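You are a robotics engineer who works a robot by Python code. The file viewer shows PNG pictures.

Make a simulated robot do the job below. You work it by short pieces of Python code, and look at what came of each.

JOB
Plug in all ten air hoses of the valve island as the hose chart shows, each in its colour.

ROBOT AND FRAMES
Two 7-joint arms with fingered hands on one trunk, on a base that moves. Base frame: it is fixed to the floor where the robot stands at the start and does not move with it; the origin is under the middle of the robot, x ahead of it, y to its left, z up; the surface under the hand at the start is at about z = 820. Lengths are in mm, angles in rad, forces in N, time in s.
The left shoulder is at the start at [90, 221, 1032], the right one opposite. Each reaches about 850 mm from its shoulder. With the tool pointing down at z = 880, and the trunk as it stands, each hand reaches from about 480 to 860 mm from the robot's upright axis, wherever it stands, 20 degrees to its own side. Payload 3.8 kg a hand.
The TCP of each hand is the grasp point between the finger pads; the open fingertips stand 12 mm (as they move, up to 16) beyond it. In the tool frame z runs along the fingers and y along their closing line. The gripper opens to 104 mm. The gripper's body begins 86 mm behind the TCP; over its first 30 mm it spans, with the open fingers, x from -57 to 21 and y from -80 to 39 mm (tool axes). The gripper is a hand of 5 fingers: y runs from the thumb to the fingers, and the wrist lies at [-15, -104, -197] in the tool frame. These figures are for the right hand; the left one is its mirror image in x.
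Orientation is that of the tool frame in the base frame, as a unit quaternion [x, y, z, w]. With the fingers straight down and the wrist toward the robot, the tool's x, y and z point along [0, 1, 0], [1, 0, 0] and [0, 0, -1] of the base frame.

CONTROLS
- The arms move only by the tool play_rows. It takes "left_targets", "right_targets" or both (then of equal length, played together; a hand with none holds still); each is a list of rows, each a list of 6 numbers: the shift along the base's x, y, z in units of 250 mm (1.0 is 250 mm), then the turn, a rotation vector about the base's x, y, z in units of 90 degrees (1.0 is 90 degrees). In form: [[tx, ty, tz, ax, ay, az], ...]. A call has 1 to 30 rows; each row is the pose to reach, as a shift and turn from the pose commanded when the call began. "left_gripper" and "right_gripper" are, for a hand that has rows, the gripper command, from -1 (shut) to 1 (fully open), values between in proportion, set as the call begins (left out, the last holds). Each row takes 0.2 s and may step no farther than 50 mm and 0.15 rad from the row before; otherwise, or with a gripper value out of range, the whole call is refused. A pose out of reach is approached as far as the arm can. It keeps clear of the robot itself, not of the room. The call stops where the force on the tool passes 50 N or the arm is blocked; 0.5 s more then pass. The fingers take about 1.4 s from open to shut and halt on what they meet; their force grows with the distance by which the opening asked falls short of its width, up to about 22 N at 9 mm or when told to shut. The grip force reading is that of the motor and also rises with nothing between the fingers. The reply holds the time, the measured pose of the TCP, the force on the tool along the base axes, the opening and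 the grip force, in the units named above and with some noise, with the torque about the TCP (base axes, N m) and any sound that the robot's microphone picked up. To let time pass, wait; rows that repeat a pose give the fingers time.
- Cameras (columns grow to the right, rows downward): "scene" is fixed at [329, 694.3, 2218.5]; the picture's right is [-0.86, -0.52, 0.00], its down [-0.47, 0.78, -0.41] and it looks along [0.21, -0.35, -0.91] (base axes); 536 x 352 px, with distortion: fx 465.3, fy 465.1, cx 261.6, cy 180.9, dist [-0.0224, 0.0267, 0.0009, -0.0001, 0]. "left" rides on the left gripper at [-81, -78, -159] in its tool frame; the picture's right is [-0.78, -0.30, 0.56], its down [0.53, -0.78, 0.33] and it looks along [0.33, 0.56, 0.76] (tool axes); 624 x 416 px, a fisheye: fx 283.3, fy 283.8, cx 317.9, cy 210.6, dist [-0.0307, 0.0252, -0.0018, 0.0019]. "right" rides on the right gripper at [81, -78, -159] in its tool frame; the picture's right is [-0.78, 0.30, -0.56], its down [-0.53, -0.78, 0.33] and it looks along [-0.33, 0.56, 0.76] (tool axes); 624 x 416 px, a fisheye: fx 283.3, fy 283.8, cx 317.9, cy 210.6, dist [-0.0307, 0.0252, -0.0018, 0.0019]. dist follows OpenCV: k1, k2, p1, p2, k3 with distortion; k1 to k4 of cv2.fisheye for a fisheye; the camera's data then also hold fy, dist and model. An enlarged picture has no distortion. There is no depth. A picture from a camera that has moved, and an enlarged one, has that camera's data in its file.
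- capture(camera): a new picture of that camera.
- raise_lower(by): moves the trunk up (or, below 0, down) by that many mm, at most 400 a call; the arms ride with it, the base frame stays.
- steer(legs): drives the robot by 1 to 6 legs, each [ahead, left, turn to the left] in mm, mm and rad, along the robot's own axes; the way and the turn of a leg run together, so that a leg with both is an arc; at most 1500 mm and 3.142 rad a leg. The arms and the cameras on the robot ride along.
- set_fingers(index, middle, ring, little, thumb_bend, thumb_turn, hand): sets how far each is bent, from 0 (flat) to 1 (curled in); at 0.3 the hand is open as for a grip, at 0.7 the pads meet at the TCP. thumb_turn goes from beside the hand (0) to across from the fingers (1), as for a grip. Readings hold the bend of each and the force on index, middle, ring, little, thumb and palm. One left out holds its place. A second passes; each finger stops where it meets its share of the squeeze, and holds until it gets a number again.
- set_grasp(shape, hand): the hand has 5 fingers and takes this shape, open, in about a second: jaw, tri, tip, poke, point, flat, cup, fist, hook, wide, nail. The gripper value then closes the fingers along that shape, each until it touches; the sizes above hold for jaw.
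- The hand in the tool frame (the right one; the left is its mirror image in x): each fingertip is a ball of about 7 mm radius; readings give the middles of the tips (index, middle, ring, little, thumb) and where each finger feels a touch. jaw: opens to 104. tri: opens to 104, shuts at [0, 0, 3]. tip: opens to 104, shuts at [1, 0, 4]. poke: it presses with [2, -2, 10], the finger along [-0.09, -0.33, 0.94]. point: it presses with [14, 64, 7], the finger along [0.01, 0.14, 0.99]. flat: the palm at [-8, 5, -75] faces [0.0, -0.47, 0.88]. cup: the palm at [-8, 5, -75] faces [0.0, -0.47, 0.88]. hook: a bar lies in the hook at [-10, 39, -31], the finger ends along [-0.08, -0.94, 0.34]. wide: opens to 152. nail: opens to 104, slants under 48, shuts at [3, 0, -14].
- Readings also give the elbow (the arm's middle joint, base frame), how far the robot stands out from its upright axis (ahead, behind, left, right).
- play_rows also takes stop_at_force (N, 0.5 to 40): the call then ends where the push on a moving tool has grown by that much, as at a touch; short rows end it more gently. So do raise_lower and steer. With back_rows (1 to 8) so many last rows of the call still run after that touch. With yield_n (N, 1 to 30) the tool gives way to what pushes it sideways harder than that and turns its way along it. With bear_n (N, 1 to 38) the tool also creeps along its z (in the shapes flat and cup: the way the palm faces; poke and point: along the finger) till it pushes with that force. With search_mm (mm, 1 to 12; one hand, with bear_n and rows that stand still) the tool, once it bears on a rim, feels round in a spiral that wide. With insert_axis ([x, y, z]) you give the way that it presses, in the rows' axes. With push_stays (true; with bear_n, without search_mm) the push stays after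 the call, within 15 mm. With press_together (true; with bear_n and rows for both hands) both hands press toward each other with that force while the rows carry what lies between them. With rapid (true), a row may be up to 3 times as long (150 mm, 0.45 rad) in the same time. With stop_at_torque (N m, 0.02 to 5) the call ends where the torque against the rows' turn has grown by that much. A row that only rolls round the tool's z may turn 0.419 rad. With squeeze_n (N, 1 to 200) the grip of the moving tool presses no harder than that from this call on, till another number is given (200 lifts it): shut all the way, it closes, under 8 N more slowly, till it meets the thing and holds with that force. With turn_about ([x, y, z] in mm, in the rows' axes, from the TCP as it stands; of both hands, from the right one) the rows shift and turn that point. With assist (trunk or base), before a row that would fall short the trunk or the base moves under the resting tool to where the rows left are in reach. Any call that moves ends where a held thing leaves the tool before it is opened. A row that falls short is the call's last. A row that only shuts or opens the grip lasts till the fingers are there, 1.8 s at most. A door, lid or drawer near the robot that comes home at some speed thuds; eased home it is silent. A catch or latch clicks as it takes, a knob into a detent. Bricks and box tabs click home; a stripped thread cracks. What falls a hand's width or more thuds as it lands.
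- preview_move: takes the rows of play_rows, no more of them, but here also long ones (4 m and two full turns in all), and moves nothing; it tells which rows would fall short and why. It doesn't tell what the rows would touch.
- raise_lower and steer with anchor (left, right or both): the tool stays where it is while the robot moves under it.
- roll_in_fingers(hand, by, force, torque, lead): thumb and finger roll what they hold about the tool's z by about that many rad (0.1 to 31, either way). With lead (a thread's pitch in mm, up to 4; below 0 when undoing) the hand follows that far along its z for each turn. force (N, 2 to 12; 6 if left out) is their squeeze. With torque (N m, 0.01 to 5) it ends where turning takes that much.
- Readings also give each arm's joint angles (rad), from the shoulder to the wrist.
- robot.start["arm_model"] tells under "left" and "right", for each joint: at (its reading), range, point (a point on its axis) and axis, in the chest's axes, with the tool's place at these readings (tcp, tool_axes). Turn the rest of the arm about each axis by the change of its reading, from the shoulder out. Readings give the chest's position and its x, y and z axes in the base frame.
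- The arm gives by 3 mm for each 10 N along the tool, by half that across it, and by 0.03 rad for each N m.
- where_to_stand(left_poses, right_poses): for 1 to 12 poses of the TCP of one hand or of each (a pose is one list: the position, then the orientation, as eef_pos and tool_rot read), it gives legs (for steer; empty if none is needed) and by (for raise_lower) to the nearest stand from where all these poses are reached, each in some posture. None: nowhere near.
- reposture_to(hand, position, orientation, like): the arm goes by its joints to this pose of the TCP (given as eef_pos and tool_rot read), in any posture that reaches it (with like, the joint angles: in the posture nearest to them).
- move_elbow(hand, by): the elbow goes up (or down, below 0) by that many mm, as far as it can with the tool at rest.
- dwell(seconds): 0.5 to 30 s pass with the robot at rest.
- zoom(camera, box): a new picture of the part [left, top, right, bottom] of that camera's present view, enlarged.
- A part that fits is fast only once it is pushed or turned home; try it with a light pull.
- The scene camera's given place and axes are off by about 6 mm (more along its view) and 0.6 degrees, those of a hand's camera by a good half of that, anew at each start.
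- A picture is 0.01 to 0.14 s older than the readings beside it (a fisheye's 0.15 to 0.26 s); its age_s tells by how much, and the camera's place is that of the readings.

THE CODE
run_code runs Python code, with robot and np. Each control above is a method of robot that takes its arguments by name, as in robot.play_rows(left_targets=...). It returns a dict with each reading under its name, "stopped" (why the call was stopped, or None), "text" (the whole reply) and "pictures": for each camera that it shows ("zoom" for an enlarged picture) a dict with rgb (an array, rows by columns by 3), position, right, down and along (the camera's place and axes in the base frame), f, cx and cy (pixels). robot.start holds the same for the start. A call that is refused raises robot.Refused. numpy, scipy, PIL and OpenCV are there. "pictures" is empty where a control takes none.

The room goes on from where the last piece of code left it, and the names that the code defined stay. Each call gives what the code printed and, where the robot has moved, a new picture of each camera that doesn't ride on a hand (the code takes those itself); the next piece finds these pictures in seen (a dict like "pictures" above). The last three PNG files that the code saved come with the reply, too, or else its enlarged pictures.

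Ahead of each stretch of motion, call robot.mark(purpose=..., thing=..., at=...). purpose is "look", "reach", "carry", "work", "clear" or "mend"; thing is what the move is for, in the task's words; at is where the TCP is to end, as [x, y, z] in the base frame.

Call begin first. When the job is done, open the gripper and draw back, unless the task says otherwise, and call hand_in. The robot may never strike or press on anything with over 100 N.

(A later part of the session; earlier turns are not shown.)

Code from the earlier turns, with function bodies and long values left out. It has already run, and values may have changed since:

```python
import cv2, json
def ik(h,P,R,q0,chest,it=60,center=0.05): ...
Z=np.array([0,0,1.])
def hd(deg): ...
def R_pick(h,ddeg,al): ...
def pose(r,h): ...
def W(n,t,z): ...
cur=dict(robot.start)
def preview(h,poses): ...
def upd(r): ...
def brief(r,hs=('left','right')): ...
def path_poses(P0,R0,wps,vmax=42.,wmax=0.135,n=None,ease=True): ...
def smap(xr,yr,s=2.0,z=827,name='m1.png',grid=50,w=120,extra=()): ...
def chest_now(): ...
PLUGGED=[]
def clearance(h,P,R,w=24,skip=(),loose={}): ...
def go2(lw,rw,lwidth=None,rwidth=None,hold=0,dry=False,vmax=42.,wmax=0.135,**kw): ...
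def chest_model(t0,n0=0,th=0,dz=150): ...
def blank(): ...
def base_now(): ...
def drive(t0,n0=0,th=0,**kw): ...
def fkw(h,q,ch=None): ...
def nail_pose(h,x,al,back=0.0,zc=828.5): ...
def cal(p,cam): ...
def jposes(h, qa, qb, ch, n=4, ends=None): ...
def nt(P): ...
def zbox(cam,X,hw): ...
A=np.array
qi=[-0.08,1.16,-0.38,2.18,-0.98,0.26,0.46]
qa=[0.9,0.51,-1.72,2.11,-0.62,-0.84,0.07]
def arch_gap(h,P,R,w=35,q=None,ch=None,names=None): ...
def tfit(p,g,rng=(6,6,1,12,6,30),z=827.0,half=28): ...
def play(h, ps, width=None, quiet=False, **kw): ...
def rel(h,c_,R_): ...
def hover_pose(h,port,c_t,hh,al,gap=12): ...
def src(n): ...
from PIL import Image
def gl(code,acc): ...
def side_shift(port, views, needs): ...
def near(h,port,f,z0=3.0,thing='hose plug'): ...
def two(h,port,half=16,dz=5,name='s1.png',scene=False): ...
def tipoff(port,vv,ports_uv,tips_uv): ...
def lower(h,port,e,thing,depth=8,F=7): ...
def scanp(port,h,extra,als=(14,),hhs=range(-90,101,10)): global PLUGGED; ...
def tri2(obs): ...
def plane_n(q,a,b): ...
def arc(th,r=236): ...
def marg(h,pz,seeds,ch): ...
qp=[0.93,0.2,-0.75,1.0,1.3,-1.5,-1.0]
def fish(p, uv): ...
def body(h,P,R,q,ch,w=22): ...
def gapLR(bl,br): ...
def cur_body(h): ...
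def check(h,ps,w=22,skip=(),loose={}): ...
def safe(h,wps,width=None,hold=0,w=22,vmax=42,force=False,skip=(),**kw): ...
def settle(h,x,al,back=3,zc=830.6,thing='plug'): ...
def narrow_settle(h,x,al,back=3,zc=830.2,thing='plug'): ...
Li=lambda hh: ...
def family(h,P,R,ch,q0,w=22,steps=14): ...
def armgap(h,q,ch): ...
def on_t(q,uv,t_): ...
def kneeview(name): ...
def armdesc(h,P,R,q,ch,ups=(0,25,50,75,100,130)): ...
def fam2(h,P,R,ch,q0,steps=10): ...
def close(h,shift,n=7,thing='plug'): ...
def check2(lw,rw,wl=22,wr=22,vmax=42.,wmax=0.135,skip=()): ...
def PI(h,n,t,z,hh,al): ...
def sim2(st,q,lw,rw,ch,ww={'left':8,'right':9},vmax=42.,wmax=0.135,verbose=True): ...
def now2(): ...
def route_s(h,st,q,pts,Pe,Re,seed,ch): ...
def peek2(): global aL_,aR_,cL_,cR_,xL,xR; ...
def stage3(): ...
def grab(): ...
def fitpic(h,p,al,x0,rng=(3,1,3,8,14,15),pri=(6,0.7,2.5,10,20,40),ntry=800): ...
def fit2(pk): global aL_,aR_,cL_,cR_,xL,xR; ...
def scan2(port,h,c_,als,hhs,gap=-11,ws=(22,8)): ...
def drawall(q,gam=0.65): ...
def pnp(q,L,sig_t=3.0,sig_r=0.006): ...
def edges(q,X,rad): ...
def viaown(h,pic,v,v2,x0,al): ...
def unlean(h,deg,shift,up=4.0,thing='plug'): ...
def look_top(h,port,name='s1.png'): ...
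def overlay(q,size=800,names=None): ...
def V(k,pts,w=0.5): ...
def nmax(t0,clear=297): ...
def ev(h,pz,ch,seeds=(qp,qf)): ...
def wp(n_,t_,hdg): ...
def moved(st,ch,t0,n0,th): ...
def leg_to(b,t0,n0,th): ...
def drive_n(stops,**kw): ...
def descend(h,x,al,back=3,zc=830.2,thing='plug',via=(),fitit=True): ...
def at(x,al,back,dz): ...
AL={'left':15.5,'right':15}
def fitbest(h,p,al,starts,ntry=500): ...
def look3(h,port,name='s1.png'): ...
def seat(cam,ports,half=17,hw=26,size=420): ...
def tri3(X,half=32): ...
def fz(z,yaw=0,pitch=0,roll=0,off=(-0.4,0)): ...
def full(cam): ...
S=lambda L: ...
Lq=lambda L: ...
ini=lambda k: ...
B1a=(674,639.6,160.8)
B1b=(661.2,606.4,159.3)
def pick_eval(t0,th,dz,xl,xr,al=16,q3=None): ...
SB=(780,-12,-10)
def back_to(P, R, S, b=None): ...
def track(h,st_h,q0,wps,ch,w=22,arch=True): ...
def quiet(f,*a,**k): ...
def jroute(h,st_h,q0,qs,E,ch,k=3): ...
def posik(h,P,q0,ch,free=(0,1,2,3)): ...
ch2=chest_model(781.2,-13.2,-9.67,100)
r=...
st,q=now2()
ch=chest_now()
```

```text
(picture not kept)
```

```python
lat=np.cross(hd(B1a[2]),Z); Ph,Rh=nail_pose('left',B1a,16,30,852); Ph=Ph+lat*3
robot.mark(purpose='reach',thing='left plug of the last blue hose',at=[float(v) for v in Ph-[0,0,22]])
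r=safe('left',[(W(560,785,950),Rh),(Ph,Rh)],hold=1,loose={} ) if False else safe('left',[(W(560,785,950),Rh),(Ph,Rh)],hold=1)
p_=zbox('left',A([668,625,827.]),70); ya,ca,Ra_,i1=tfit(p_,B1a); yb,cb,Rb_,i2=tfit(p_,B1b)
Image.fromarray(np.hstack([i1,i2,cv2.resize(p_['rgb'],(420,420),interpolation=cv2.INTER_AREA)])).save('s1.png'); rel('left',ca,Ra_)
```

```text
other (65, 'idx', 'curl', 0) | fixed [(24.7, 'table', 'idx', 7), (113.9, 'AIR', 'idx', 5), (116.4, 'knob', 'idx', 4)] | arches [(142, 'K1', 'idx', [465, 618, 962], 4), (191, 'B2', 'idx', [416, 592, 1026], 1)] | 9 rows left hand would fall short: row 7, 8, 9 (row 7: the arm is stretched; short by 18.0 mm and 0.0 rad; the last pose is in reach with the trunk moved by -150.0 mm; with assist the robot looks for a place from which the rows are in reach)
NOT MOVED
[671.  642.5 827.  163.4   2.6 -43.8] score 0.19
[666.9 610.1 827.1 153.7   3.5  -1.2] score 0.07
index lateral -35.4 along 48.4 z 261.4
thumb lateral -72.1 along 44.8 z 262.4
at 845 s; pictures: scene, s1.png
```

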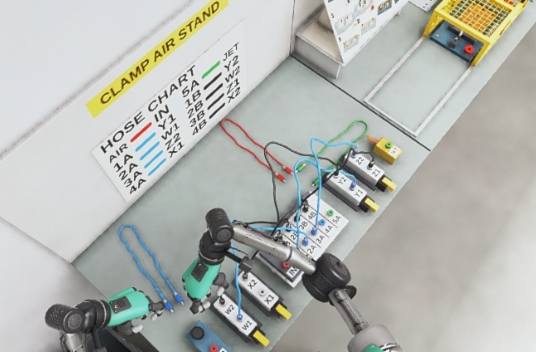

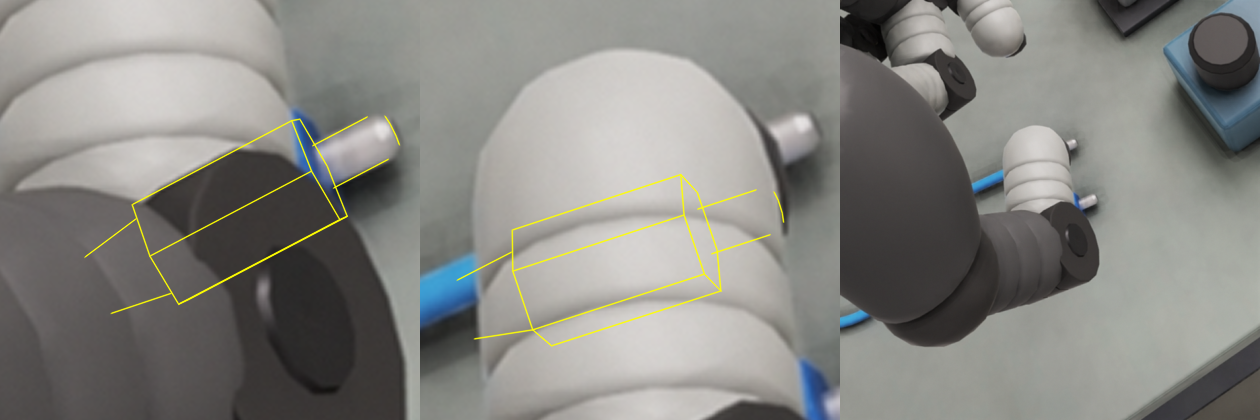

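```python
ch=chest_now(); print(ch[0],chest_model(781.2,-13.2,-9.67,100)[0])
for al,back,out in ((16,3.5,0),(16,3.5,20),(12,3.5,20),(8,30,3),(4,30,3),(0,30,3),(4,30,25),(0,30,25)):
    P_,R_=nail_pose('left',B1a,al,back,829.8); P_=P_+lat*out; q2,e_,m,_=ik('left',P_,R_,qp,ch,it=60,center=0.02)
    pv=preview('left',path_poses(*pose(cur,'left'),[(P_,R_)]))['text'].split('\n')[0][:90]
    print(al,back,out,round(e_),q2.round(2),clearance('left',P_,R_,22,loose={'b':B1b})[:2],pv)
for al in (16,12):
    P_,R_=nail_pose('right',B1b,al,3.5,830.2); q2,e_,m,_=ik('right',P_,R_,qp,ch,it=60,center=0.02)
    print('R',al,round(e_),q2.round(2),preview('right',path_poses(*pose(cur,'right'),[(P_,R_)]))['text'].split('\n')[0][:120])
blank()
```

```text
[ 126.4  768.  1160.3] [ 133.76985379  766.92682326 1148.4       ]
16 3.5 0 0 [ 1.26  0.14 -0.9   0.55  1.54 -1.54 -1.22] [(-7.0, 'b', 'idx'), (2.5, 'table', 'idx')] every row is in reach
16 3.5 20 0 [ 1.26  0.18 -0.9   0.58  1.55 -1.56 -1.23] [(2.5, 'table', 'idx'), (8.7, 'b', 'idx')] every row is in reach
12 3.5 20 0 [ 1.2   0.25 -0.9   0.76  1.54 -1.5  -1.19] [(2.4, 'table', 'idx'), (8.9, 'b', 'idx')] every row is in reach
8 30 3 0 [ 1.27  0.14 -0.86  0.56  1.47 -1.46 -1.3 ] [(2.4, 'table', 'idx'), (5.6, 'b', 'idx')] every row is in reach
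4 30 3 0 [ 1.21  0.21 -0.86  0.74  1.45 -1.41 -1.25] [(2.3, 'table', 'idx'), (5.5, 'b', 'idx')] every row is in reach
0 30 3 0 [ 1.16  0.26 -0.85  0.87  1.42 -1.36 -1.22] [(2.3, 'table', 'idx'), (5.2, 'b', 'idx')] every row is in reach
4 30 25 0 [ 1.2   0.25 -0.85  0.76  1.47 -1.43 -1.27] [(2.3, 'table', 'idx'), (18.6, 'b', 'idx')] every row is in reach
0 30 25 0 [ 1.15  0.3  -0.84  0.89  1.44 -1.38 -1.25] [(2.3, 'table', 'idx'), (18.2, 'b', 'idx')] every row is in reach
R 16 0 [ 1.36 -0.13 -0.86  0.24  1.48 -1.45 -1.24] every row is in reach
R 12 0 [ 1.26  0.02 -0.93  0.59  1.49 -1.4  -1.11] every row is in reach
at 845 s; pictures: scene, b.png
```

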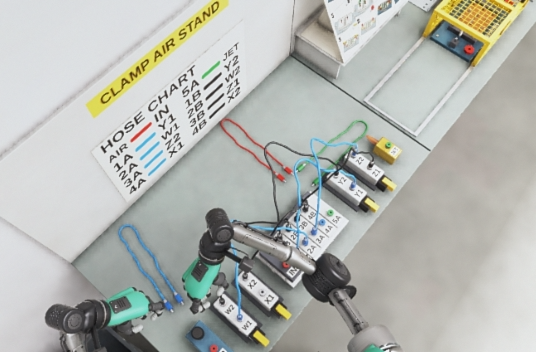

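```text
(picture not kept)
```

```python
Ph,Rh=nail_pose('left',B1a,5,30,852); Ph=Ph+lat*3
robot.mark(purpose='reach',thing='left plug of the last blue hose',at=[float(v) for v in Ph-[0,0,22]])
r=safe('left',[(W(560,775,950),Rh),(Ph,Rh)],hold=1)
p_=zbox('left',A([668,625,827.]),70); ya,ca,Ra_,i1=tfit(p_,B1a); yb,cb,Rb_,i2=tfit(p_,B1b)
Image.fromarray(np.hstack([i1,i2,cv2.resize(p_['rgb'],(420,420),interpolation=cv2.INTER_AREA)])).save('s1.png'); rel('left',ca,Ra_)
```

```text
other (62, 'idx', 'curl', 0) | fixed [(24.5, 'table', 'idx', 7), (112.4, 'AIR', 'idx', 5), (114.6, 'knob', 'idx', 4)] | arches [(131, 'K1', 'idx', [465, 618, 962], 4), (183, 'B2', 'idx', [412, 596, 1021], 2)] | 9 rows every row is in reach
t 847.3 stopped None
  left pos [705.5, 630.1, 836.5] F [-0.2, 0.0, -0.1] w 21.8 ff [0.0, 0.0, 0.0, 0.0, 0.1, 0.0] q [1.23, 0.18, -0.79, 0.72, 1.4, -1.48, -1.22]
  > left joints allow a turn about the tool's z of: [0.175, -2.967]
  > stops so far: 3
[673.6 643.6 826.7 159.9   4.9   2.1] score 0.29
[660.5 611.7 826.9 158.    0.   -6.3] score 0.29
index lateral 19.4 along -35.8 z 23.0
thumb lateral -17.3 along -35.7 z 24.1
at 847 s; pictures: scene, s1.png
```

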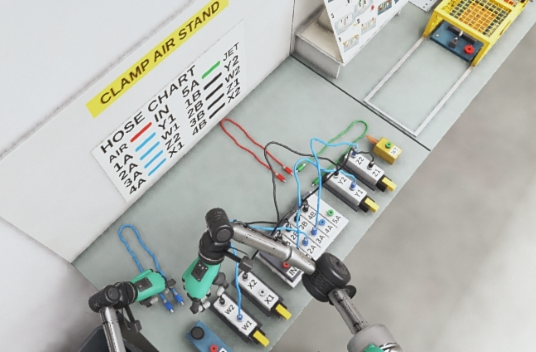

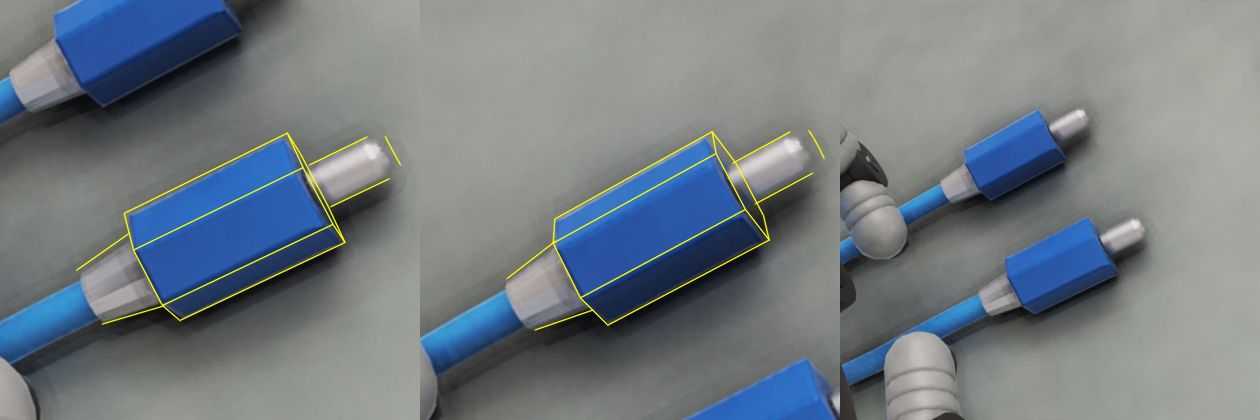

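```python
xa=(674,642,160)
def np_(back,out,zc,al=5):
    P_,R_=nail_pose('left',xa,al,back,zc); return P_+lat*out,R_
ps=[np_(32,4,842),np_(31,5,835),np_(30,5,831),np_(30,5,829.5)]+[np_(*a) for a in ((27,11,829.5),(23,18,829.5,7),(20,24,829.5,9),(19,29,829.5,11),(19,24,832,13),(19,22,834,14),(19,22,834,14))]
r=play('left',ps,stop_at_force=6)
p_=zbox('left',A([678,655,827.]),70); ya,ca,Ra_,i1=tfit(p_,(680,661,160),rng=(9,9,1,16,6,30))
Image.fromarray(np.hstack([i1,cv2.resize(p_['rgb'],(420,420),interpolation=cv2.INTER_AREA)])).save('s1.png'); rel('left',ca,Ra_)
```

```text
t 850.6 stopped None
  left pos [696.9, 657.3, 819.7] F [0.5, 0.9, -0.5] w 21.8 ff [0.1, 0.0, 0.0, 0.1, 0.0, 0.0] q [1.31, 0.11, -0.83, 0.42, 1.47, -1.57, -1.34]
  > left joints allow a turn about the tool's z of: [0.0, -2.967]
  > stops so far: 3
[678.1 666.3 826.8 153.8   4.7   1.2] score 0.37
index lateral 18.2 along -24.7 z 6.6
thumb lateral -19.3 along -21.0 z 7.2
at 851 s; pictures: scene, s1.png
```

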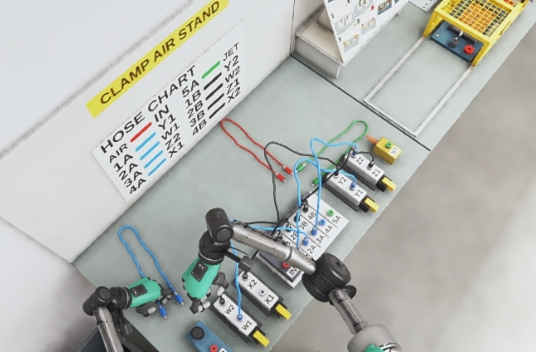

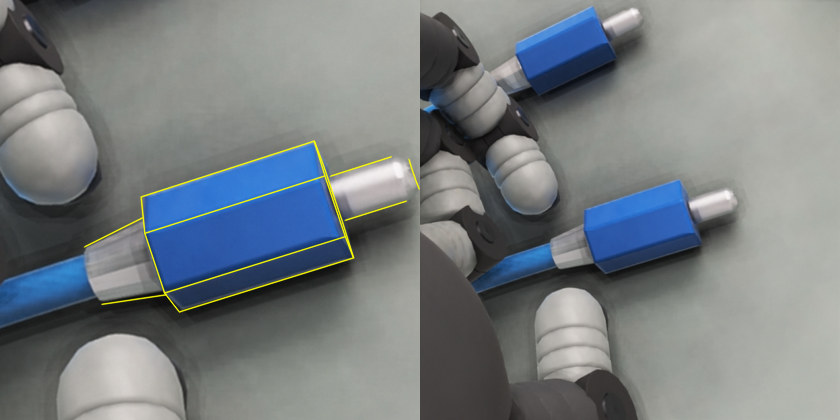

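```python
xa=(678.1,666.3,154)
ps=[nail_pose('left',xa,15,b_,z_) for b_,z_ in ((18,834),(9,833.5),(3.5,832),(3.5,830.2),(3.5,830.2))]
print(preview('left',ps)['text'].split('\n')[0])
robot.mark(purpose='reach',thing='left plug of the last blue hose',at=[float(v) for v in ps[-1][0]])
r=play('left',ps,stop_at_force=5)
p_=zbox('left',A([xa[0],xa[1],827.]),60); ya,ca,Ra_,i1=tfit(p_,xa,rng=(5,5,1,10,5,35))
Image.fromarray(np.hstack([i1,cv2.resize(p_['rgb'],(420,420),interpolation=cv2.INTER_AREA)])).save('s1.png'); rel('left',ca,Ra_)
```

```text
every row is in reach
t 852.1 stopped None
  left pos [679.6, 664.7, 815.9] F [0.4, -0.3, 0.3] w 21.8 ff [0.1, 0.0, 0.0, 0.1, 0.0, 0.0] q [1.26, 0.14, -0.83, 0.52, 1.46, -1.63, -1.36]
  > left joints allow a turn about the tool's z of: [0.0, -3.142]
  > stops so far: 3
[677.7 665.9 826.7 154.1   6.3   2.6] score 0.36
index lateral 18.8 along -4.1 z 2.9
thumb lateral -18.8 along -4.4 z 3.4
at 852 s; pictures: scene, s1.png
```

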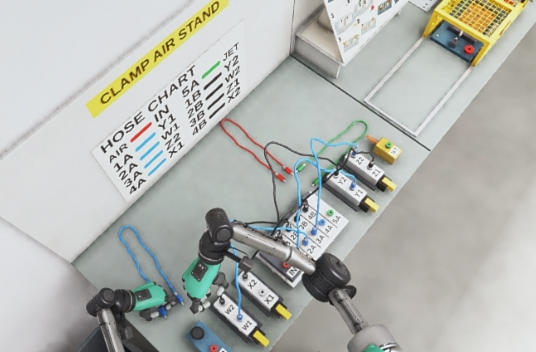

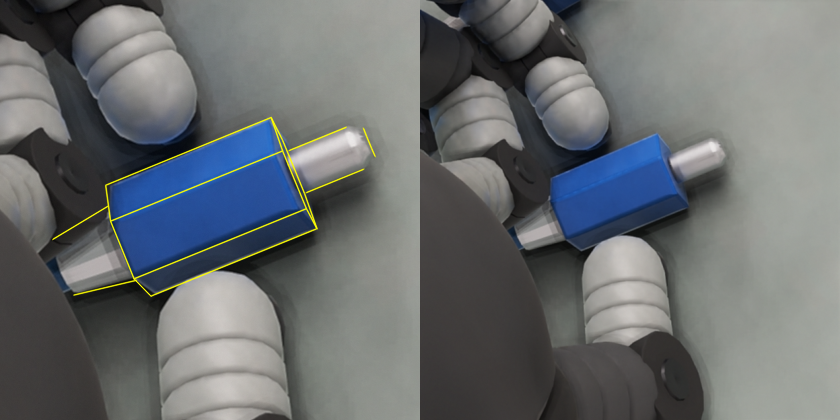

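```python
r=close('left',[0,0,0],n=7); print(cur.get('left_touch'))
AL['left']=15; pkL=grab()
cL_,aL_,xL,i1=fitbest('left',pkL['left'],15,[[4,0,0,0,0,0],[4,0,0,0,0,25],[4,0,0,0,0,-25]])
Image.fromarray(i1).save('s1.png'); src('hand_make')
```

```text
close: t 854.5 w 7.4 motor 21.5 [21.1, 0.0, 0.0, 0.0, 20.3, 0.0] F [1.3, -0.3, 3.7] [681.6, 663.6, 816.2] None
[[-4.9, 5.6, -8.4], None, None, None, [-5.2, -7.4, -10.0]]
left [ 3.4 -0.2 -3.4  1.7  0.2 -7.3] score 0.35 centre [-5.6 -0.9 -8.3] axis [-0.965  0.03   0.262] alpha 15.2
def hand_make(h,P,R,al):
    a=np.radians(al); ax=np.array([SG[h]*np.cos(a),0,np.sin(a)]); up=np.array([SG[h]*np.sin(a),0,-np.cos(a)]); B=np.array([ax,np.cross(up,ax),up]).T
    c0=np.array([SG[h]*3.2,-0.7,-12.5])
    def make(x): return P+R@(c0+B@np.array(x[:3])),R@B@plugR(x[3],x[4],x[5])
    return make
at 855 s; pictures: scene, s1.png
```

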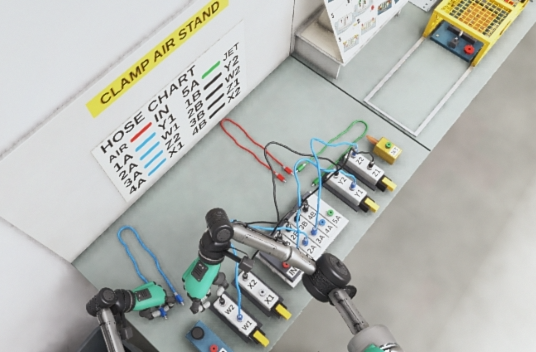

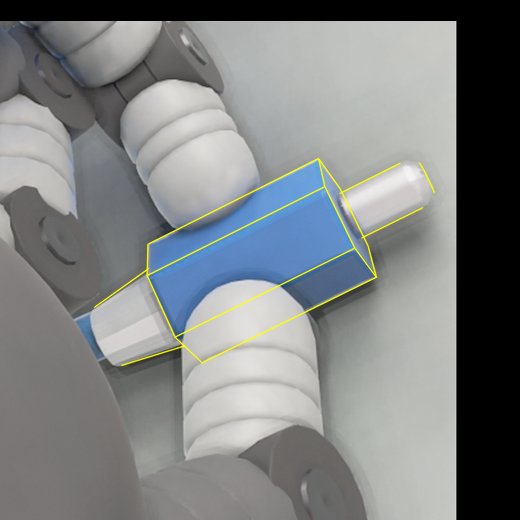

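```python
P,R=pose(cur,'left'); latL=np.cross(hd(154),Z)
lw=[(P+[0,0,10],R),(P+latL*22+[-8,0,32],R),(P+latL*52+[-22,0,50],R)]
xb=(661,608.5,159); Pr,Rr=nail_pose('right',xb,14,3.5,858)
rw=[(W(500,690,1020),Rr),(W(540,705,930),Rr),(Pr,Rr)]
ok=check2(lw,rw,wl=8); blank()
```

```text
9 rows; hands (5, 'idx', 'idx', 6)
  left margin 0.30 fixed [(8.7, 'table', 'idx', 0), (86.4, 'AIR', 'idx', 8)] arches [(148, 'K1', 'idx', [435, 639, 918], 1), (201, 'B2', 'idx', [370, 639, 918], 1), (217, 'K2', 'idx', [434, 544, 918], 1)]
  right margin 0.11 fixed [(30.6, 'table', 'idx', 8), (78.0, 'hW2', 'cam', 8)] arches [(-23, 'B2', 'arm', [440, 561, 1056], 7), (30, 'K2', 'arm', [434, 509, 1016], 8), (48, 'K1', 'cam', [465, 618, 962], 8)]
9 rows: ['every row is in reach']
at 855 s; pictures: scene, b.png
```

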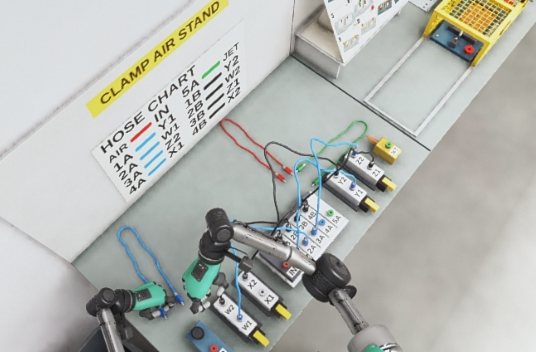

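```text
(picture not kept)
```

```python
lw=[(P+[0,0,10],R),(P+latL*30+[-10,0,30],R),(P+latL*68+[-28,0,42],R)]
rw=[(W(500,680,1020),Rr),(W(540,698,930),Rr),(Pr,Rr)]
if check2(lw,rw,wl=8):
    robot.mark(purpose='reach',thing='right plug of the last blue hose',at=[float(v) for v in Pr-[0,0,28]])
    r=go2(lw,rw,hold=1)
    p_=zbox('right',A([xb[0],xb[1],827.]),70); yb,cb,Rb_,i1=tfit(p_,xb,rng=(9,9,1,16,6,30))
    Image.fromarray(np.hstack([i1,cv2.resize(p_['rgb'],(420,420),interpolation=cv2.INTER_AREA),cv2.resize(grab()['left']['rgb'],(420,420),interpolation=cv2.INTER_AREA)])).save('s1.png'); rel('right',cb,Rb_)
```

```text
9 rows; hands (21, 'idx', 'idx', 6)
  left margin 0.30 fixed [(9.3, 'table', 'idx', 0), (84.8, 'AIR', 'idx', 8)] arches [(148, 'K1', 'idx', [435, 639, 918], 1), (202, 'B2', 'idx', [370, 639, 918], 1), (218, 'K2', 'idx', [434, 544, 918], 0)]
  right margin 0.10 fixed [(30.6, 'table', 'idx', 8), (78.0, 'hW2', 'cam', 8)] arches [(-22, 'B2', 'arm', [440, 561, 1056], 7), (30, 'K2', 'arm', [431, 497, 1035], 6), (48, 'K1', 'cam', [465, 618, 962], 8)]
9 rows: ['every row is in reach']
t 857.0 stopped None
  left pos [681.2, 725.0, 857.5] F [0.0, -0.3, -0.5] w 7.5 ff [9.5, 0.0, 0.1, 0.0, 8.3, 0.0] q [1.18, 0.37, -0.76, 0.88, 1.51, -1.75, -1.23]
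  right pos [663.1, 607.5, 843.5] F [-0.1, 0.0, -0.1] w 22.6 ff [0.0, 0.0, 0.1, 0.0, 0.0, 0.1] q [1.27, 0.0, -0.83, 0.61, 1.42, -1.48, -1.06]
  > left_touch: [[-3.0, 6.1, -10.3], -, -, -, [-1.4, -8.0, -10.7]]
  > left joints allow a turn about the tool's z of: [0.349, -3.665]
  > right joints allow a turn about the tool's z of: [2.618, 0.0]
  > stops so far: 3
[651.2 609.3 826.9 154.5   8.1 -36.6] score 0.10
index lateral -21.8 along -16.6 z 31.1
thumb lateral 14.9 along -19.3 z 31.2
at 857 s; pictures: scene, s1.png
```

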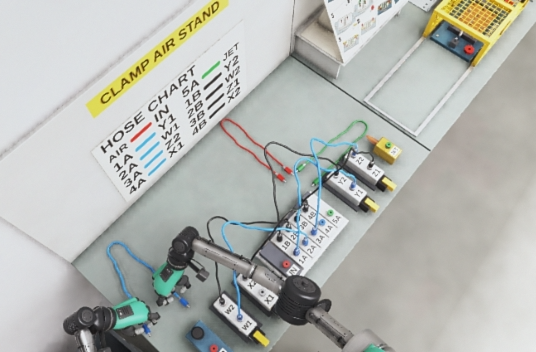

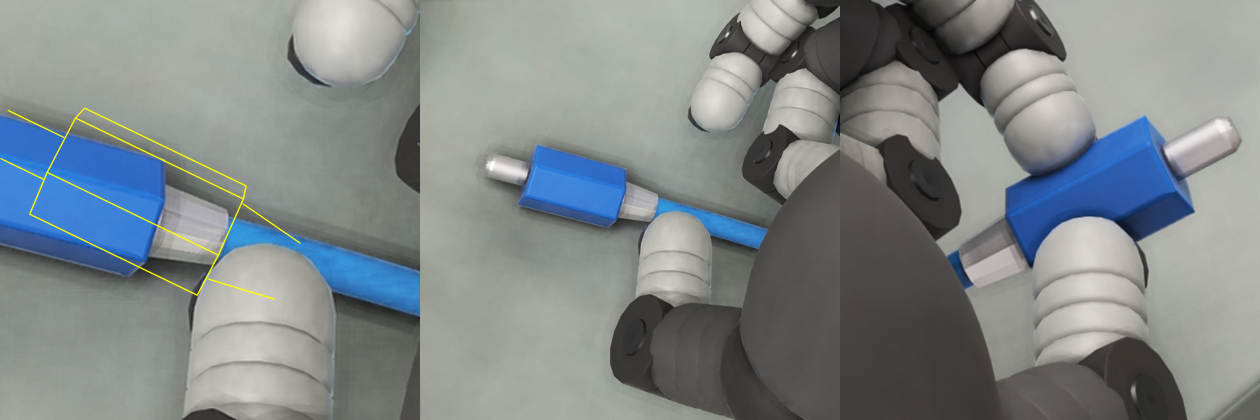

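```python
p_=zbox('right',A([641,611,827.]),60); yb,cb,Rb_,i1=tfit(p_,(641,610,168),rng=(6,6,1,10,6,30))
Image.fromarray(np.hstack([i1,cv2.resize(p_['rgb'],(420,420),interpolation=cv2.INTER_AREA)])).save('s1.png'); rel('right',cb,Rb_)
xb=tuple(yb[[0,1,3]]); Pk,Rk=nail_pose('right',xb,16,3.5,830.2); q2=ik('right',Pk,Rk,cur['right_joint angles'],chest_now(),it=30,center=0)[0]
print(q2.round(2),clearance('right',Pk,Rk,22)[:3],arch_gap('right',Pk,Rk,22,q2)[:3])
```

```text
[640.6 609.  826.8 167.7   2.9  -2. ] score 0.39
index lateral -21.2 along -28.9 z 31.2
thumb lateral 15.5 along -23.1 z 31.3
[ 1.3  -0.08 -0.85  0.41  1.43 -1.54 -1.27] [(2.9, 'table', 'idx'), (57.3, 'hW2', 'cam'), (67.2, 'AIR', 'idx')] [(-20, 'B2', 'arm', [425, 580, 1039]), (21, 'K1', 'cam', [470, 613, 961]), (39, 'K2', 'arm', [435, 516, 1002])]
at 857 s; pictures: s1.png
```

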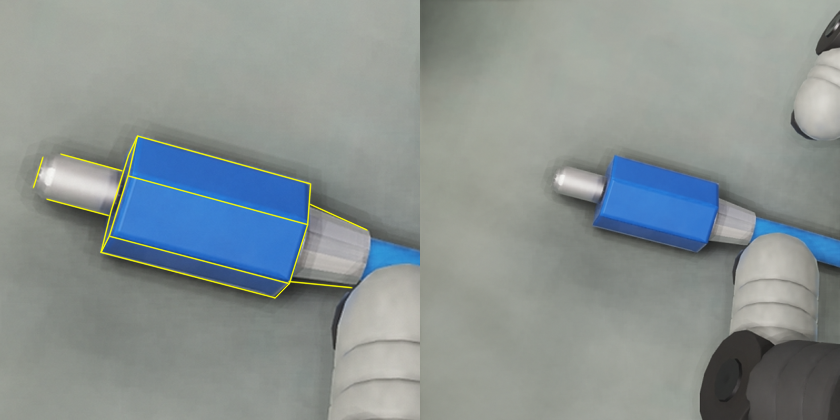

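```python
yb,cb,Rb_=settle('right',xb,16,back=4,zc=830.2,thing='right plug of the last blue hose')
```

```text
t 859.0 stopped None
  right pos [643.4, 611.4, 815.2] F [-0.2, 0.3, -0.5] w 22.6 ff [0.0, 0.0, 0.0, 0.0, 0.0, 0.0] q [1.31, -0.05, -0.95, 0.44, 1.54, -1.52, -1.25]
  > left_touch: [[-2.8, 6.2, -9.6], -, -, -, [-2.3, -7.6, -11.0]]
  > right joints allow a turn about the tool's z of: [2.793, 0.0]
  > stops so far: 3
[ 6.412e+02  6.078e+02  8.269e+02  1.688e+02  2.400e+00 -8.000e-01] score 0.41
index lateral -22.2 along -5.0 z 2.8
thumb lateral 14.9 along -3.6 z 2.8
at 859 s; pictures: scene, s1.png
```

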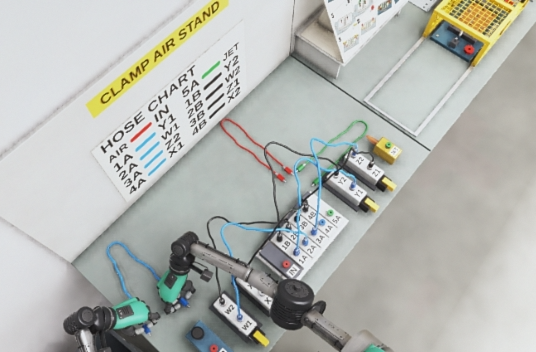

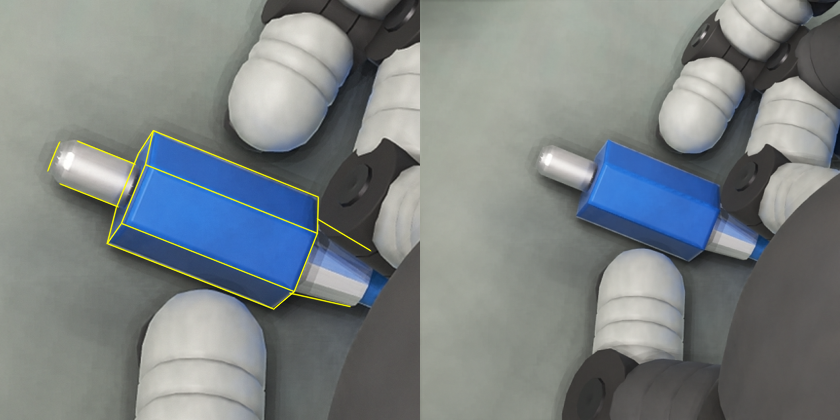

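```python
r=close('right',[-0.6,-3.0,0],n=7); print(cur.get('right_touch'))
AL['right']=16; pk_=grab()
cR_,aR_,xR,i2=fitbest('right',pk_['right'],16,[[4,0,-2,0,0,0],[4,0,-2,0,0,25],[4,0,-2,0,0,-25]])
cL_,aL_,xL,i1=fitpic('left',pk_['left'],15,xL)
Image.fromarray(np.hstack([i1,i2])).save('s1.png')
```

```text
close: t 860.9 w 9.5 motor 16.9 [13.2, 0.0, 0.0, 0.1, 11.5, 0.0] F [-0.6, 2.0, 3.5] [642.4, 607.1, 816.6] None
[[2.1, 6.0, -10.5], None, None, None, [3.7, -8.5, -12.0]]
right [ 2.3  0.5 -4.   0.  -0.8  7.3] score 0.35 centre [ 4.3 -1.2 -8.1] axis [ 0.965 -0.     0.262] alpha 15.2
left [  3.7  -0.4  -3.3   2.4   0.3 -18.4] score 0.29 centre [-5.9 -1.1 -8.3] axis [-0.964  0.042  0.264] alpha 15.3
at 861 s; pictures: scene, s1.png
```

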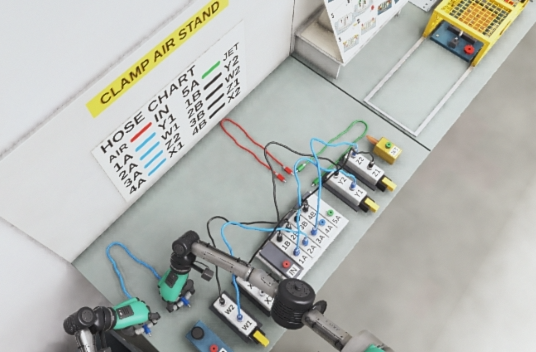

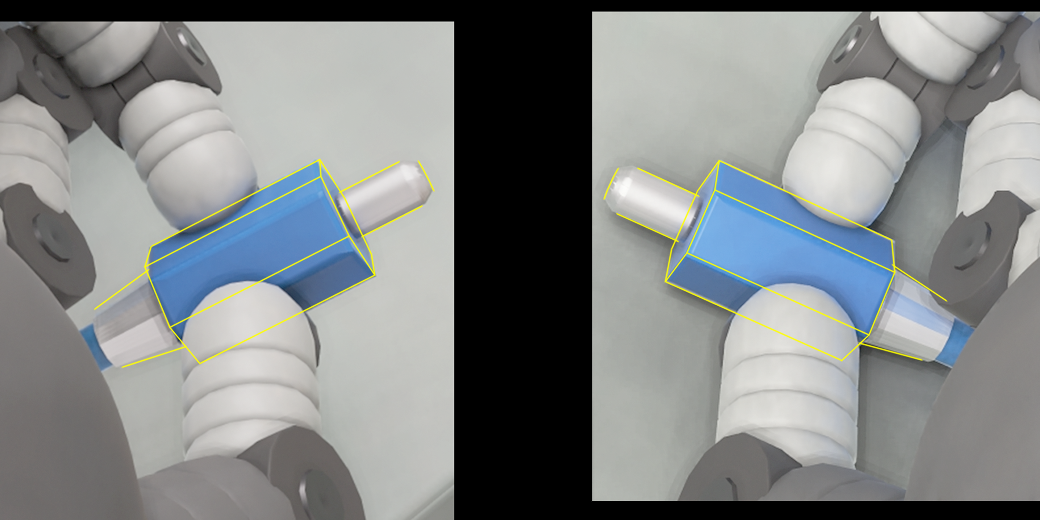

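```python
print(PLUGGED)
scan2('4A','right',cR_,(10,15,19),range(-20,61,10))
scan2('X1','left',cL_,(10,15,19),range(-40,61,10))
for hh in (0,10,20,30):
    print('R',hh,[arch_gap('right',*hover_pose('right','4A',cR_,hh,15,g),9)[0][:3] for g in (-11,12,60,120,180)])
for hh in (-20,0,20):
    print('L',hh,[arch_gap('left',*hover_pose('left','X1',cL_,hh,15,g),9)[0][:3] for g in (-11,12,60,120,180)])
blank()
```

```text
['1B', 'Y2', '2B', 'W2', 'W1', '2A', '1A', 'Y1', '3B', 'Z1', '4B', 'X2', 'Z2', '3A']
4A 10 -20:-8.3(P3A/idx) -10:-5.5(P3A/idx) 0:-0.8(P3A/idx) 10:3.6(P3A/idx) 20:6.0(table/cam) 30:-13.6(Yarm/cam) 40:-20.5(Yblk/cam) 50:-12.8(Y/cam) 60:-20.3(hY1/flange)
4A 15 -20:-8.3(P3A/idx) -10:-5.9(P3A/idx) 0:-1.1(P3A/idx) 10:3.2(P3A/idx) 20:7.9(c5A/thumb) 30:-17.3(Yarm/cam) 40:-17.0(Yblk/cam) 50:-9.8(Y/cam) 60:-18.2(hY1/flange)
4A 19 -20:-8.7(P3A/idx) -10:-6.3(P3A/idx) 0:-1.3(P3A/idx) 10:2.9(P3A/idx) 20:7.7(P3A/idx) 30:-15.1(Yarm/cam) 40:-7.4(Yarm/cam) 50:-8.0(Y/cam) 60:-14.4(hY1/flange)
X1 10 -40:-0.8(PW1/thumb) -30:3.1(table/cam) -20:6.1(table/cam) -10:18.3(W/thumb) 0:19.2(X/thumb) 10:18.3(X/thumb) 20:17.1(X/thumb) 30:18.6(X/thumb) 40:18.9(X/thumb) 50:18.9(X/thumb) 60:17.9(X/thumb)
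X1 15 -40:-0.5(PW1/thumb) -30:7.8(PW1/thumb) -20:19.0(PW1/thumb) -10:19.8(X/thumb) 0:19.8(X/thumb) 10:19.8(X/thumb) 20:19.8(X/thumb) 30:19.8(X/thumb) 40:19.8(X/thumb) 50:19.8(X/thumb) 60:19.8(X/thumb)
X1 19 -40:0.4(PW1/thumb) -30:8.0(PW1/thumb) -20:18.8(PW1/thumb) -10:20.2(X/thumb) 0:20.2(X/thumb) 10:20.2(X/thumb) 20:20.2(X/thumb) 30:20.2(X/thumb) 40:20.2(X/thumb) 50:20.2(X/thumb) 60:20.2(X/thumb)
R 0 [(14, 'B4', 'idx'), (7, 'B4', 'idx'), (15, 'B4', 'idx'), (43, 'K4', 'thumb'), (40, 'K4', 'thumb')]
R 10 [(18, 'B4', 'idx'), (10, 'B4', 'idx'), (16, 'B4', 'idx'), (38, 'K4', 'thumb'), (36, 'K4', 'thumb')]
R 20 [(21, 'B4', 'idx'), (14, 'B4', 'idx'), (17, 'B4', 'idx'), (34, 'K4', 'thumb'), (30, 'K4', 'thumb')]
R 30 [(24, 'B4', 'idx'), (18, 'B4', 'idx'), (17, 'B4', 'thumb'), (29, 'K4', 'thumb'), (22, 'K4', 'thumb')]
L -20 [(25, 'B2', 'thumb'), (25, 'B2', 'thumb'), (27, 'B2', 'thumb'), (38, 'B2', 'thumb'), (66, 'B2', 'thumb')]
L 0 [(49, 'B2', 'thumb'), (48, 'B2', 'thumb'), (42, 'B2', 'thumb'), (47, 'B2', 'thumb'), (73, 'B2', 'thumb')]
L 20 [(58, 'K2', 'idx'), (57, 'K2', 'idx'), (51, 'B2', 'thumb'), (54, 'K2', 'idx'), (66, 'K2', 'idx')]
at 861 s; pictures: b.png
```

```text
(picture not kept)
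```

```python
def mq(h,pz,ch,seeds):
    best=(-9,None)
    for sd in seeds:
        q_,e_,m,_=ik(h,pz[0],pz[1],sd,ch,it=40); v=min(m,q_[3]-0.25) if e_<2 else -e_/100
        if v>best[0]: best=(round(float(v),2),q_)
    return best
iR=hover_pose('right','4A',cR_,15,15,0)
out=[]
for dz in (200,280):
  for n0 in (-80,-130,-180):
    for t0 in (380,440,500):
      for th in (-10,5):
        ch=chest_model(t0,n0,th,dz); r_=mq('right',iR,ch,(qi,qa))[0]
        l_=[mq('left',hover_pose('left','X1',cL_,hh,15,0),ch,(qi,qa))[0] for hh in (-15,5)]
        hi=[mq('right',PI('right',340,270,1230,15,5),ch,(qa,))[0],mq('left',PI('left',340,546,1230,-10,5),ch,(qa,))[0]]
        print(dz,n0,t0,th,'R',r_,'L',l_,'high',hi)
blank()
```

```text
200 -80 380 -10 R 0.69 L [0.51, 0.36] high [0.11, -1.34]
200 -80 380 5 R 0.52 L [0.67, 0.51] high [-0.81, 0.03]
200 -80 440 -10 R 0.73 L [0.47, 0.36] high [0.16, -2.06]
200 -80 440 5 R 0.56 L [0.63, 0.51] high [-0.21, -0.08]
200 -80 500 -10 R 0.81 L [0.46, 0.39] high [0.26, -2.04]
200 -80 500 5 R 0.64 L [0.63, 0.55] high [0.08, 0.0]
200 -130 380 -10 R 0.87 L [0.65, 0.49] high [0.3, 0.02]
200 -130 380 5 R 0.67 L [0.84, 0.66] high [0.08, 0.21]
200 -130 440 -10 R 0.91 L [0.61, 0.49] high [0.34, -0.29]
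200 -130 440 5 R 0.71 L [0.8, 0.66] high [0.14, 0.17]
200 -130 500 -10 R 0.99 L [0.61, 0.52] high [0.43, -0.27]
200 -130 500 5 R 0.79 L [0.8, 0.7] high [0.24, 0.18]
200 -180 380 -10 R 0.98 L [0.82, 0.64] high [0.49, 0.19]
200 -180 380 5 R 0.84 L [1.04, 0.84] high [0.27, 0.39]
200 -180 440 -10 R 1.04 L [0.78, 0.63] high [0.54, 0.14]
200 -180 440 5 R 0.89 L [1.0, 0.84] high [0.32, 0.36]
200 -180 500 -10 R 1.05 L [0.77, 0.67] high [0.62, 0.15]
200 -180 500 5 R 0.97 L [0.99, 0.87] high [0.41, 0.36]
280 -80 380 -10 R 0.91 L [0.78, 0.73] high [0.26, -0.1]
280 -80 380 5 R 0.9 L [1.0, 0.89] high [0.05, 0.18]
280 -80 440 -10 R 0.96 L [0.84, 0.73] high [0.31, -0.51]
280 -80 440 5 R 0.9 L [0.96, 0.89] high [0.11, 0.14]
280 -80 500 -10 R 0.99 L [0.84, 0.77] high [0.4, -0.45]
280 -80 500 5 R 0.87 L [0.86, 0.93] high [0.21, 0.14]
280 -130 380 -10 R 0.8 L [0.97, 0.87] high [0.44, 0.15]
280 -130 380 5 R 0.97 L [0.93, 1.06] high [0.23, 0.35]
280 -130 440 -10 R 0.87 L [0.99, 0.87] high [0.49, 0.11]
280 -130 440 5 R 1.03 L [0.87, 1.06] high [0.28, 0.32]
280 -130 500 -10 R 0.79 L [0.94, 0.9] high [0.58, 0.11]
280 -130 500 5 R 1.07 L [0.78, 0.92] high [0.37, 0.32]
280 -180 380 -10 R 0.65 L [1.02, 1.03] high [0.65, 0.32]
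280 -180 380 5 R 0.91 L [0.72, 0.97] high [0.41, 0.54]
280 -180 440 -10 R 0.58 L [0.95, 1.03] high [0.69, 0.29]
280 -180 440 5 R 0.94 L [0.76, 0.94] high [0.46, 0.51]
280 -180 500 -10 R 0.43 L [0.89, 1.07] high [0.78, 0.29]
280 -180 500 5 R 0.84 L [0.67, 0.81] high [0.54, 0.51]
at 861 s; pictures: b.png
```

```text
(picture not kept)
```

```python
SI=(460,-160,0); st,q=now2(); ch=chest_now(); print(nt(st['left'][0]),nt(st['right'][0]))
l1=[(st['left'][0]+[0,0,40],st['left'][1]),(W(535,850,1010),R_pick('left',160,10))]
r1=[(st['right'][0]+[0,0,40],st['right'][1]),(st['right'][0]+[0,0,110],st['right'][1]),(W(520,680,1010),R_pick('right',166,10))]
st1,q1=sim2(st,q,l1,r1,ch)
ch2=chest_model(781.2,-13.2,-9.67,235); st2={h:(st1[h][0]+[0,0,130],st1[h][1]) for h in st1}; q2={h:ik(h,*st2[h],q1[h],ch2,it=30,center=0)[0] for h in st1}; print(q2)
Le=back_to(*PI('left',340,546,1240,0,2),SI); Re=back_to(*PI('right',335,285,1245,12,2),SI); print(nt(Le[0]),nt(Re[0]))
for s1,s2 in ((0.3,0.65),):
    l2=route_s('left',st2,q2,[(W(525,850,1170),s1),(W(500,820,1215),s2)],*Le,qa,ch2)
    r2=route_s('right',st2,q2,[(W(505,650,1175),s1),(W(475,580,1230),s2)],*Re,qa,ch2)
    st3,q3=sim2(st2,q2,l2,r2,ch2)
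blank()
```

```text
[549, 829, 858] [531, 707, 817]
7 rows; hands (34, 'idx', 'idx', 1)
  left margin 0.25 q [ 1.44  0.67 -0.98  1.27  1.88 -1.68 -0.9 ] fixed [(60.1, 'table', 'idx', 0)] arches [(172, 'K1', 'idx', [441, 639, 946], 1), (219, 'B2', 'idx', [373, 636, 937], 1), (258, 'K2', 'idx', [434, 544, 918], 0)]
  right margin 0.38 q [ 1.52  0.29 -1.05  1.05  1.79 -1.61 -0.84] fixed [(23.5, 'table', 'idx', 0)] arches [(-24, 'B2', 'arm', [444, 557, 1059], 1), (33, 'K2', 'arm', [434, 509, 1016], 0), (38, 'K1', 'cam', [470, 613, 961], 0)]
{'left': array([ 1.37323205,  0.53489527, -1.05469294,  0.97361927,  1.86275272,
       -1.70126558, -1.04071065]), 'right': array([ 1.46340455,  0.11950547, -1.10280851,  0.64371989,  1.80555722,
       -1.6384426 , -1.05487246])}
[494, 782, 1240] [445, 525, 1245]
left end [ 1.29  1.17 -1.41  2.33 -0.04 -0.51 -0.06] 0 0.18
right end [ 1.13  1.49 -1.23  2.21 -0.01  0.14 -0.04] 0 0.31
19 rows; hands (73, 'idx', 'idx', 1)
  left margin 0.15 q [ 1.32  1.17 -1.44  2.33 -0.06 -0.51 -0.04] fixed [(234.0, 'wall', 'flange', 0)] arches [(251, 'B2', 'idx', [432, 570, 1048], 17), (283, 'K1', 'idx', [454, 628, 959], 0), (312, 'K2', 'idx', [429, 489, 1048], 17)]
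  right margin 0.17 q [ 1.25  1.49 -1.34  2.21  0.05  0.14 -0.1 ] fixed [(219.9, 'h1A', 'cam', 18)] arches [(96, 'K2', 'thumb', [413, 418, 1141], 18), (135, 'B2', 'thumb', [483, 539, 1073], 0), (155, 'B3', 'cam', [406, 353, 1068], 18)]
at 861 s; pictures: b.png
```

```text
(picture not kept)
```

```python
robot.mark(purpose='carry',thing='last blue hose to 4A and X1',at=[float(v) for v in iR[0]])
r=go2(l1,r1)
pk1=grab()
r=upd(robot.raise_lower(by=135)); brief(r); print(cur['trunk travel left (down, up)'])
pk2=grab(); fit2(pk2)
```

```text
t 862.9 stopped None
  left pos [672.3, 748.5, 1010.8] F [-0.2, -0.8, -0.6] w 7.9 ff [10.3, 0.0, 0.0, 0.1, 8.9, 0.0] q [1.3, 0.57, -0.7, 1.27, 1.67, -1.82, -0.87]
  right pos [628.7, 582.6, 1007.6] F [-1.0, 0.4, -0.8] w 8.2 ff [8.7, 0.1, 0.0, 0.1, 7.9, 0.0] q [1.46, 0.25, -0.93, 1.05, 1.68, -1.67, -0.84]
  > left_touch: [[-2.8, 6.5, -9.8], -, -, -, [-2.7, -8.4, -11.0]]
  > right_touch: [[2.2, 5.7, -9.7], -, -, -, [2.8, -8.7, -10.4]]
  > left joints allow a turn about the tool's z of: [0.698, -3.665]
  > right joints allow a turn about the tool's z of: [3.142, -0.524]
  > stops so far: 3
t 866.1 stopped None
  left pos [670.4, 748.2, 1143.3] F [0.3, -0.3, -0.6] w 7.9 ff [10.5, 0.1, 0.0, 0.1, 9.3, 0.0] q [1.18, 0.38, -0.5, 1.06, 1.42, -1.93, -0.99]
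  right pos [627.7, 582.5, 1142.3] F [0.9, -0.4, 0.0] w 8.2 ff [8.9, 0.0, 0.1, 0.1, 8.3, 0.0] q [1.32, 0.03, -0.58, 0.78, 1.3, -1.82, -1.0]
  > left_touch: [[-2.4, 6.3, -10.0], -, -, -, [-2.8, -7.9, -11.3]]
  > right_touch: [[2.0, 6.0, -9.5], -, -, -, [3.1, -7.6, -9.9]]
  > stops so far: 3
[-367.0, 89.0]
left [ 3.3  0.3 -5.3  1.7 -3.9 -7.4] score 0.29 centre [-5.  -0.4 -6.6] axis [-0.981  0.03   0.193] alpha 11.1
right [  2.2   0.4  -5.2   1.8 -11.4   7.7] score 0.29 centre [ 3.8 -1.1 -6.9] axis [ 0.996 -0.03   0.08 ] alpha 4.6
at 866 s; pictures: scene, s1.png
```

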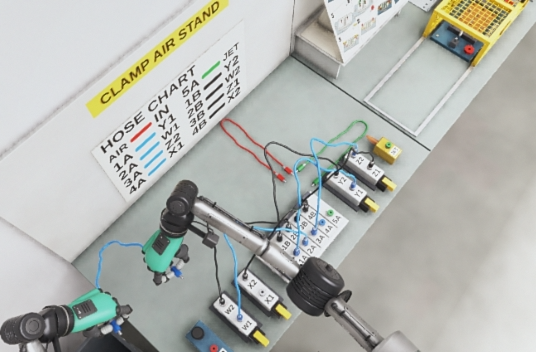

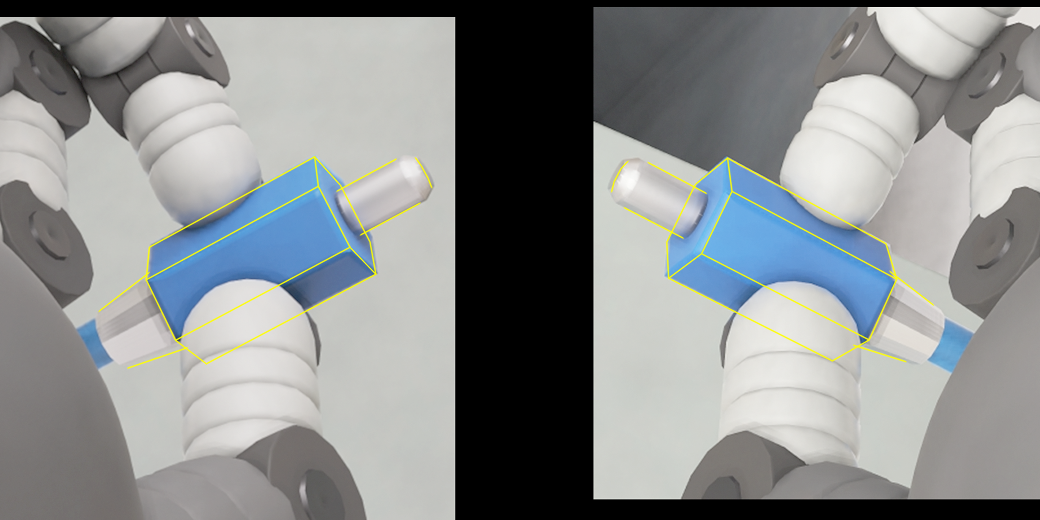

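```python
st,q=now2(); ch=chest_now()
Le=back_to(*PI('left',372,546,1235,0,-2),SI); Re=back_to(*PI('right',372,290,1240,10,-7),SI)
l2=route_s('left',st,q,[(W(530,850,1175),0.3),(W(525,820,1215),0.65)],*Le,qa,ch)
r2=route_s('right',st,q,[(W(515,655,1178),0.3),(W(500,590,1225),0.65)],*Re,qa,ch)
check2(l2,r2,wl=8,wr=8); blank()
```

```text
left end [ 1.26  1.12 -1.39  2.25 -0.26 -0.47  0.04] 0 0.26
right end [ 1.21  1.4  -1.37  2.13 -2.13 -0.23  1.91] 0 0.38
31 rows; hands (9, 'cam', 'flange', 14)
  left margin 0.11 fixed [(231.3, 'wall', 'flange', 0), (258.1, 'knob', 'cam', 30)] arches [(244, 'B2', 'idx', [456, 550, 1066], 30), (284, 'K1', 'idx', [460, 623, 962], 29), (306, 'K2', 'idx', [429, 489, 1048], 30)]
  right margin 0.11 fixed [(103.5, 'hW1', 'cam', 23), (106.8, 'hW2', 'cam', 22)] arches [(43, 'B2', 'cam', [412, 596, 1021], 23), (62, 'K2', 'cam', [414, 424, 1138], 30), (99, 'K1', 'cam', [449, 633, 956], 22)]
at 866 s; pictures: b.png
```

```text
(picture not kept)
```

```python
def route_q(h,st,q,pts,Pe,Re,qe,ch):
    P,R=st[h]; ori=jposes(h,A(q[h]),A(qe),ch,40,((P,R),(Pe,Re)))
    return [(p,ori[max(0,int(round(s*40))-1)][1]) for p,s in pts]+[(Pe,Re)]
Re=back_to(*PI('right',372,290,1240,4,-7),SI)
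r2=route_q('right',st,q,[(W(515,655,1178),0.3),(W(500,590,1225),0.65)],*Re,[1.25,1.4,-1.34,2.13,0.05,0.05,-0.1],ch)
print(track('right',st['right'],q['right'],r2,ch))
check2(l2,r2,wl=8,wr=8); blank()
```

```text
(0.21, (73, 'K2', 'cam', 19), 0.35, 20, array([ 0.71979463,  1.34297152, -0.85066689,  2.19549674, -1.23667686,
       -0.12790229,  0.93642418]))
20 rows; hands (65, 'palm', 'palm', 7)
  left margin 0.13 fixed [(236.2, 'wall', 'flange', 0), (258.1, 'knob', 'cam', 19)] arches [(244, 'B2', 'idx', [456, 550, 1066], 19), (284, 'K1', 'idx', [460, 623, 962], 18), (306, 'K2', 'idx', [429, 489, 1048], 19)]
  right margin 0.21 fixed [(184.7, 'h1A', 'cam', 19), (190.4, 'hW1', 'cam', 14)] arches [(73, 'K2', 'cam', [416, 435, 1128], 19), (125, 'B3', 'cam', [401, 359, 1055], 19), (130, 'B2', 'cam', [432, 570, 1048], 15)]
20 rows: ['every row is in reach']
at 866 s; pictures: scene, b.png
```

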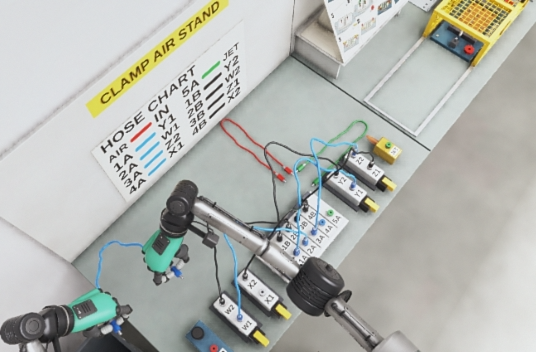

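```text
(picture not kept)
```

```python
robot.mark(purpose='carry',thing='last blue hose to 4A and X1',at=[float(v) for v in iR[0]])
r=go2(l2,r2); pk2=grab()
```

```text
t 870.9 stopped None
  left pos [648.8, 676.5, 1236.9] F [0.3, -0.4, 0.0] w 8.0 ff [10.4, 0.0, 0.1, 0.0, 10.5, 0.0] q [0.89, 1.04, -1.0, 2.25, -0.01, -0.46, -0.34]
  right pos [563.4, 435.3, 1242.9] F [-0.4, -0.1, -0.5] w 8.1 ff [10.0, 0.0, 0.0, 0.1, 10.2, 0.0] q [0.47, 1.25, -0.56, 2.19, -0.58, -0.03, 0.22]
  > left_touch: [[-1.9, 4.9, -9.5], -, -, -, [-3.8, -9.5, -9.5]]
  > right_touch: [[2.0, 4.8, -10.2], -, -, -, [0.5, -8.0, -10.7]]
  > left joints allow a turn about the tool's z of: [3.665, -1.222]
  > right joints allow a turn about the tool's z of: [1.571, 0.0]
  > stops so far: 3
at 872 s; pictures: scene, 2208_zoom.png, 2209_zoom.png
```

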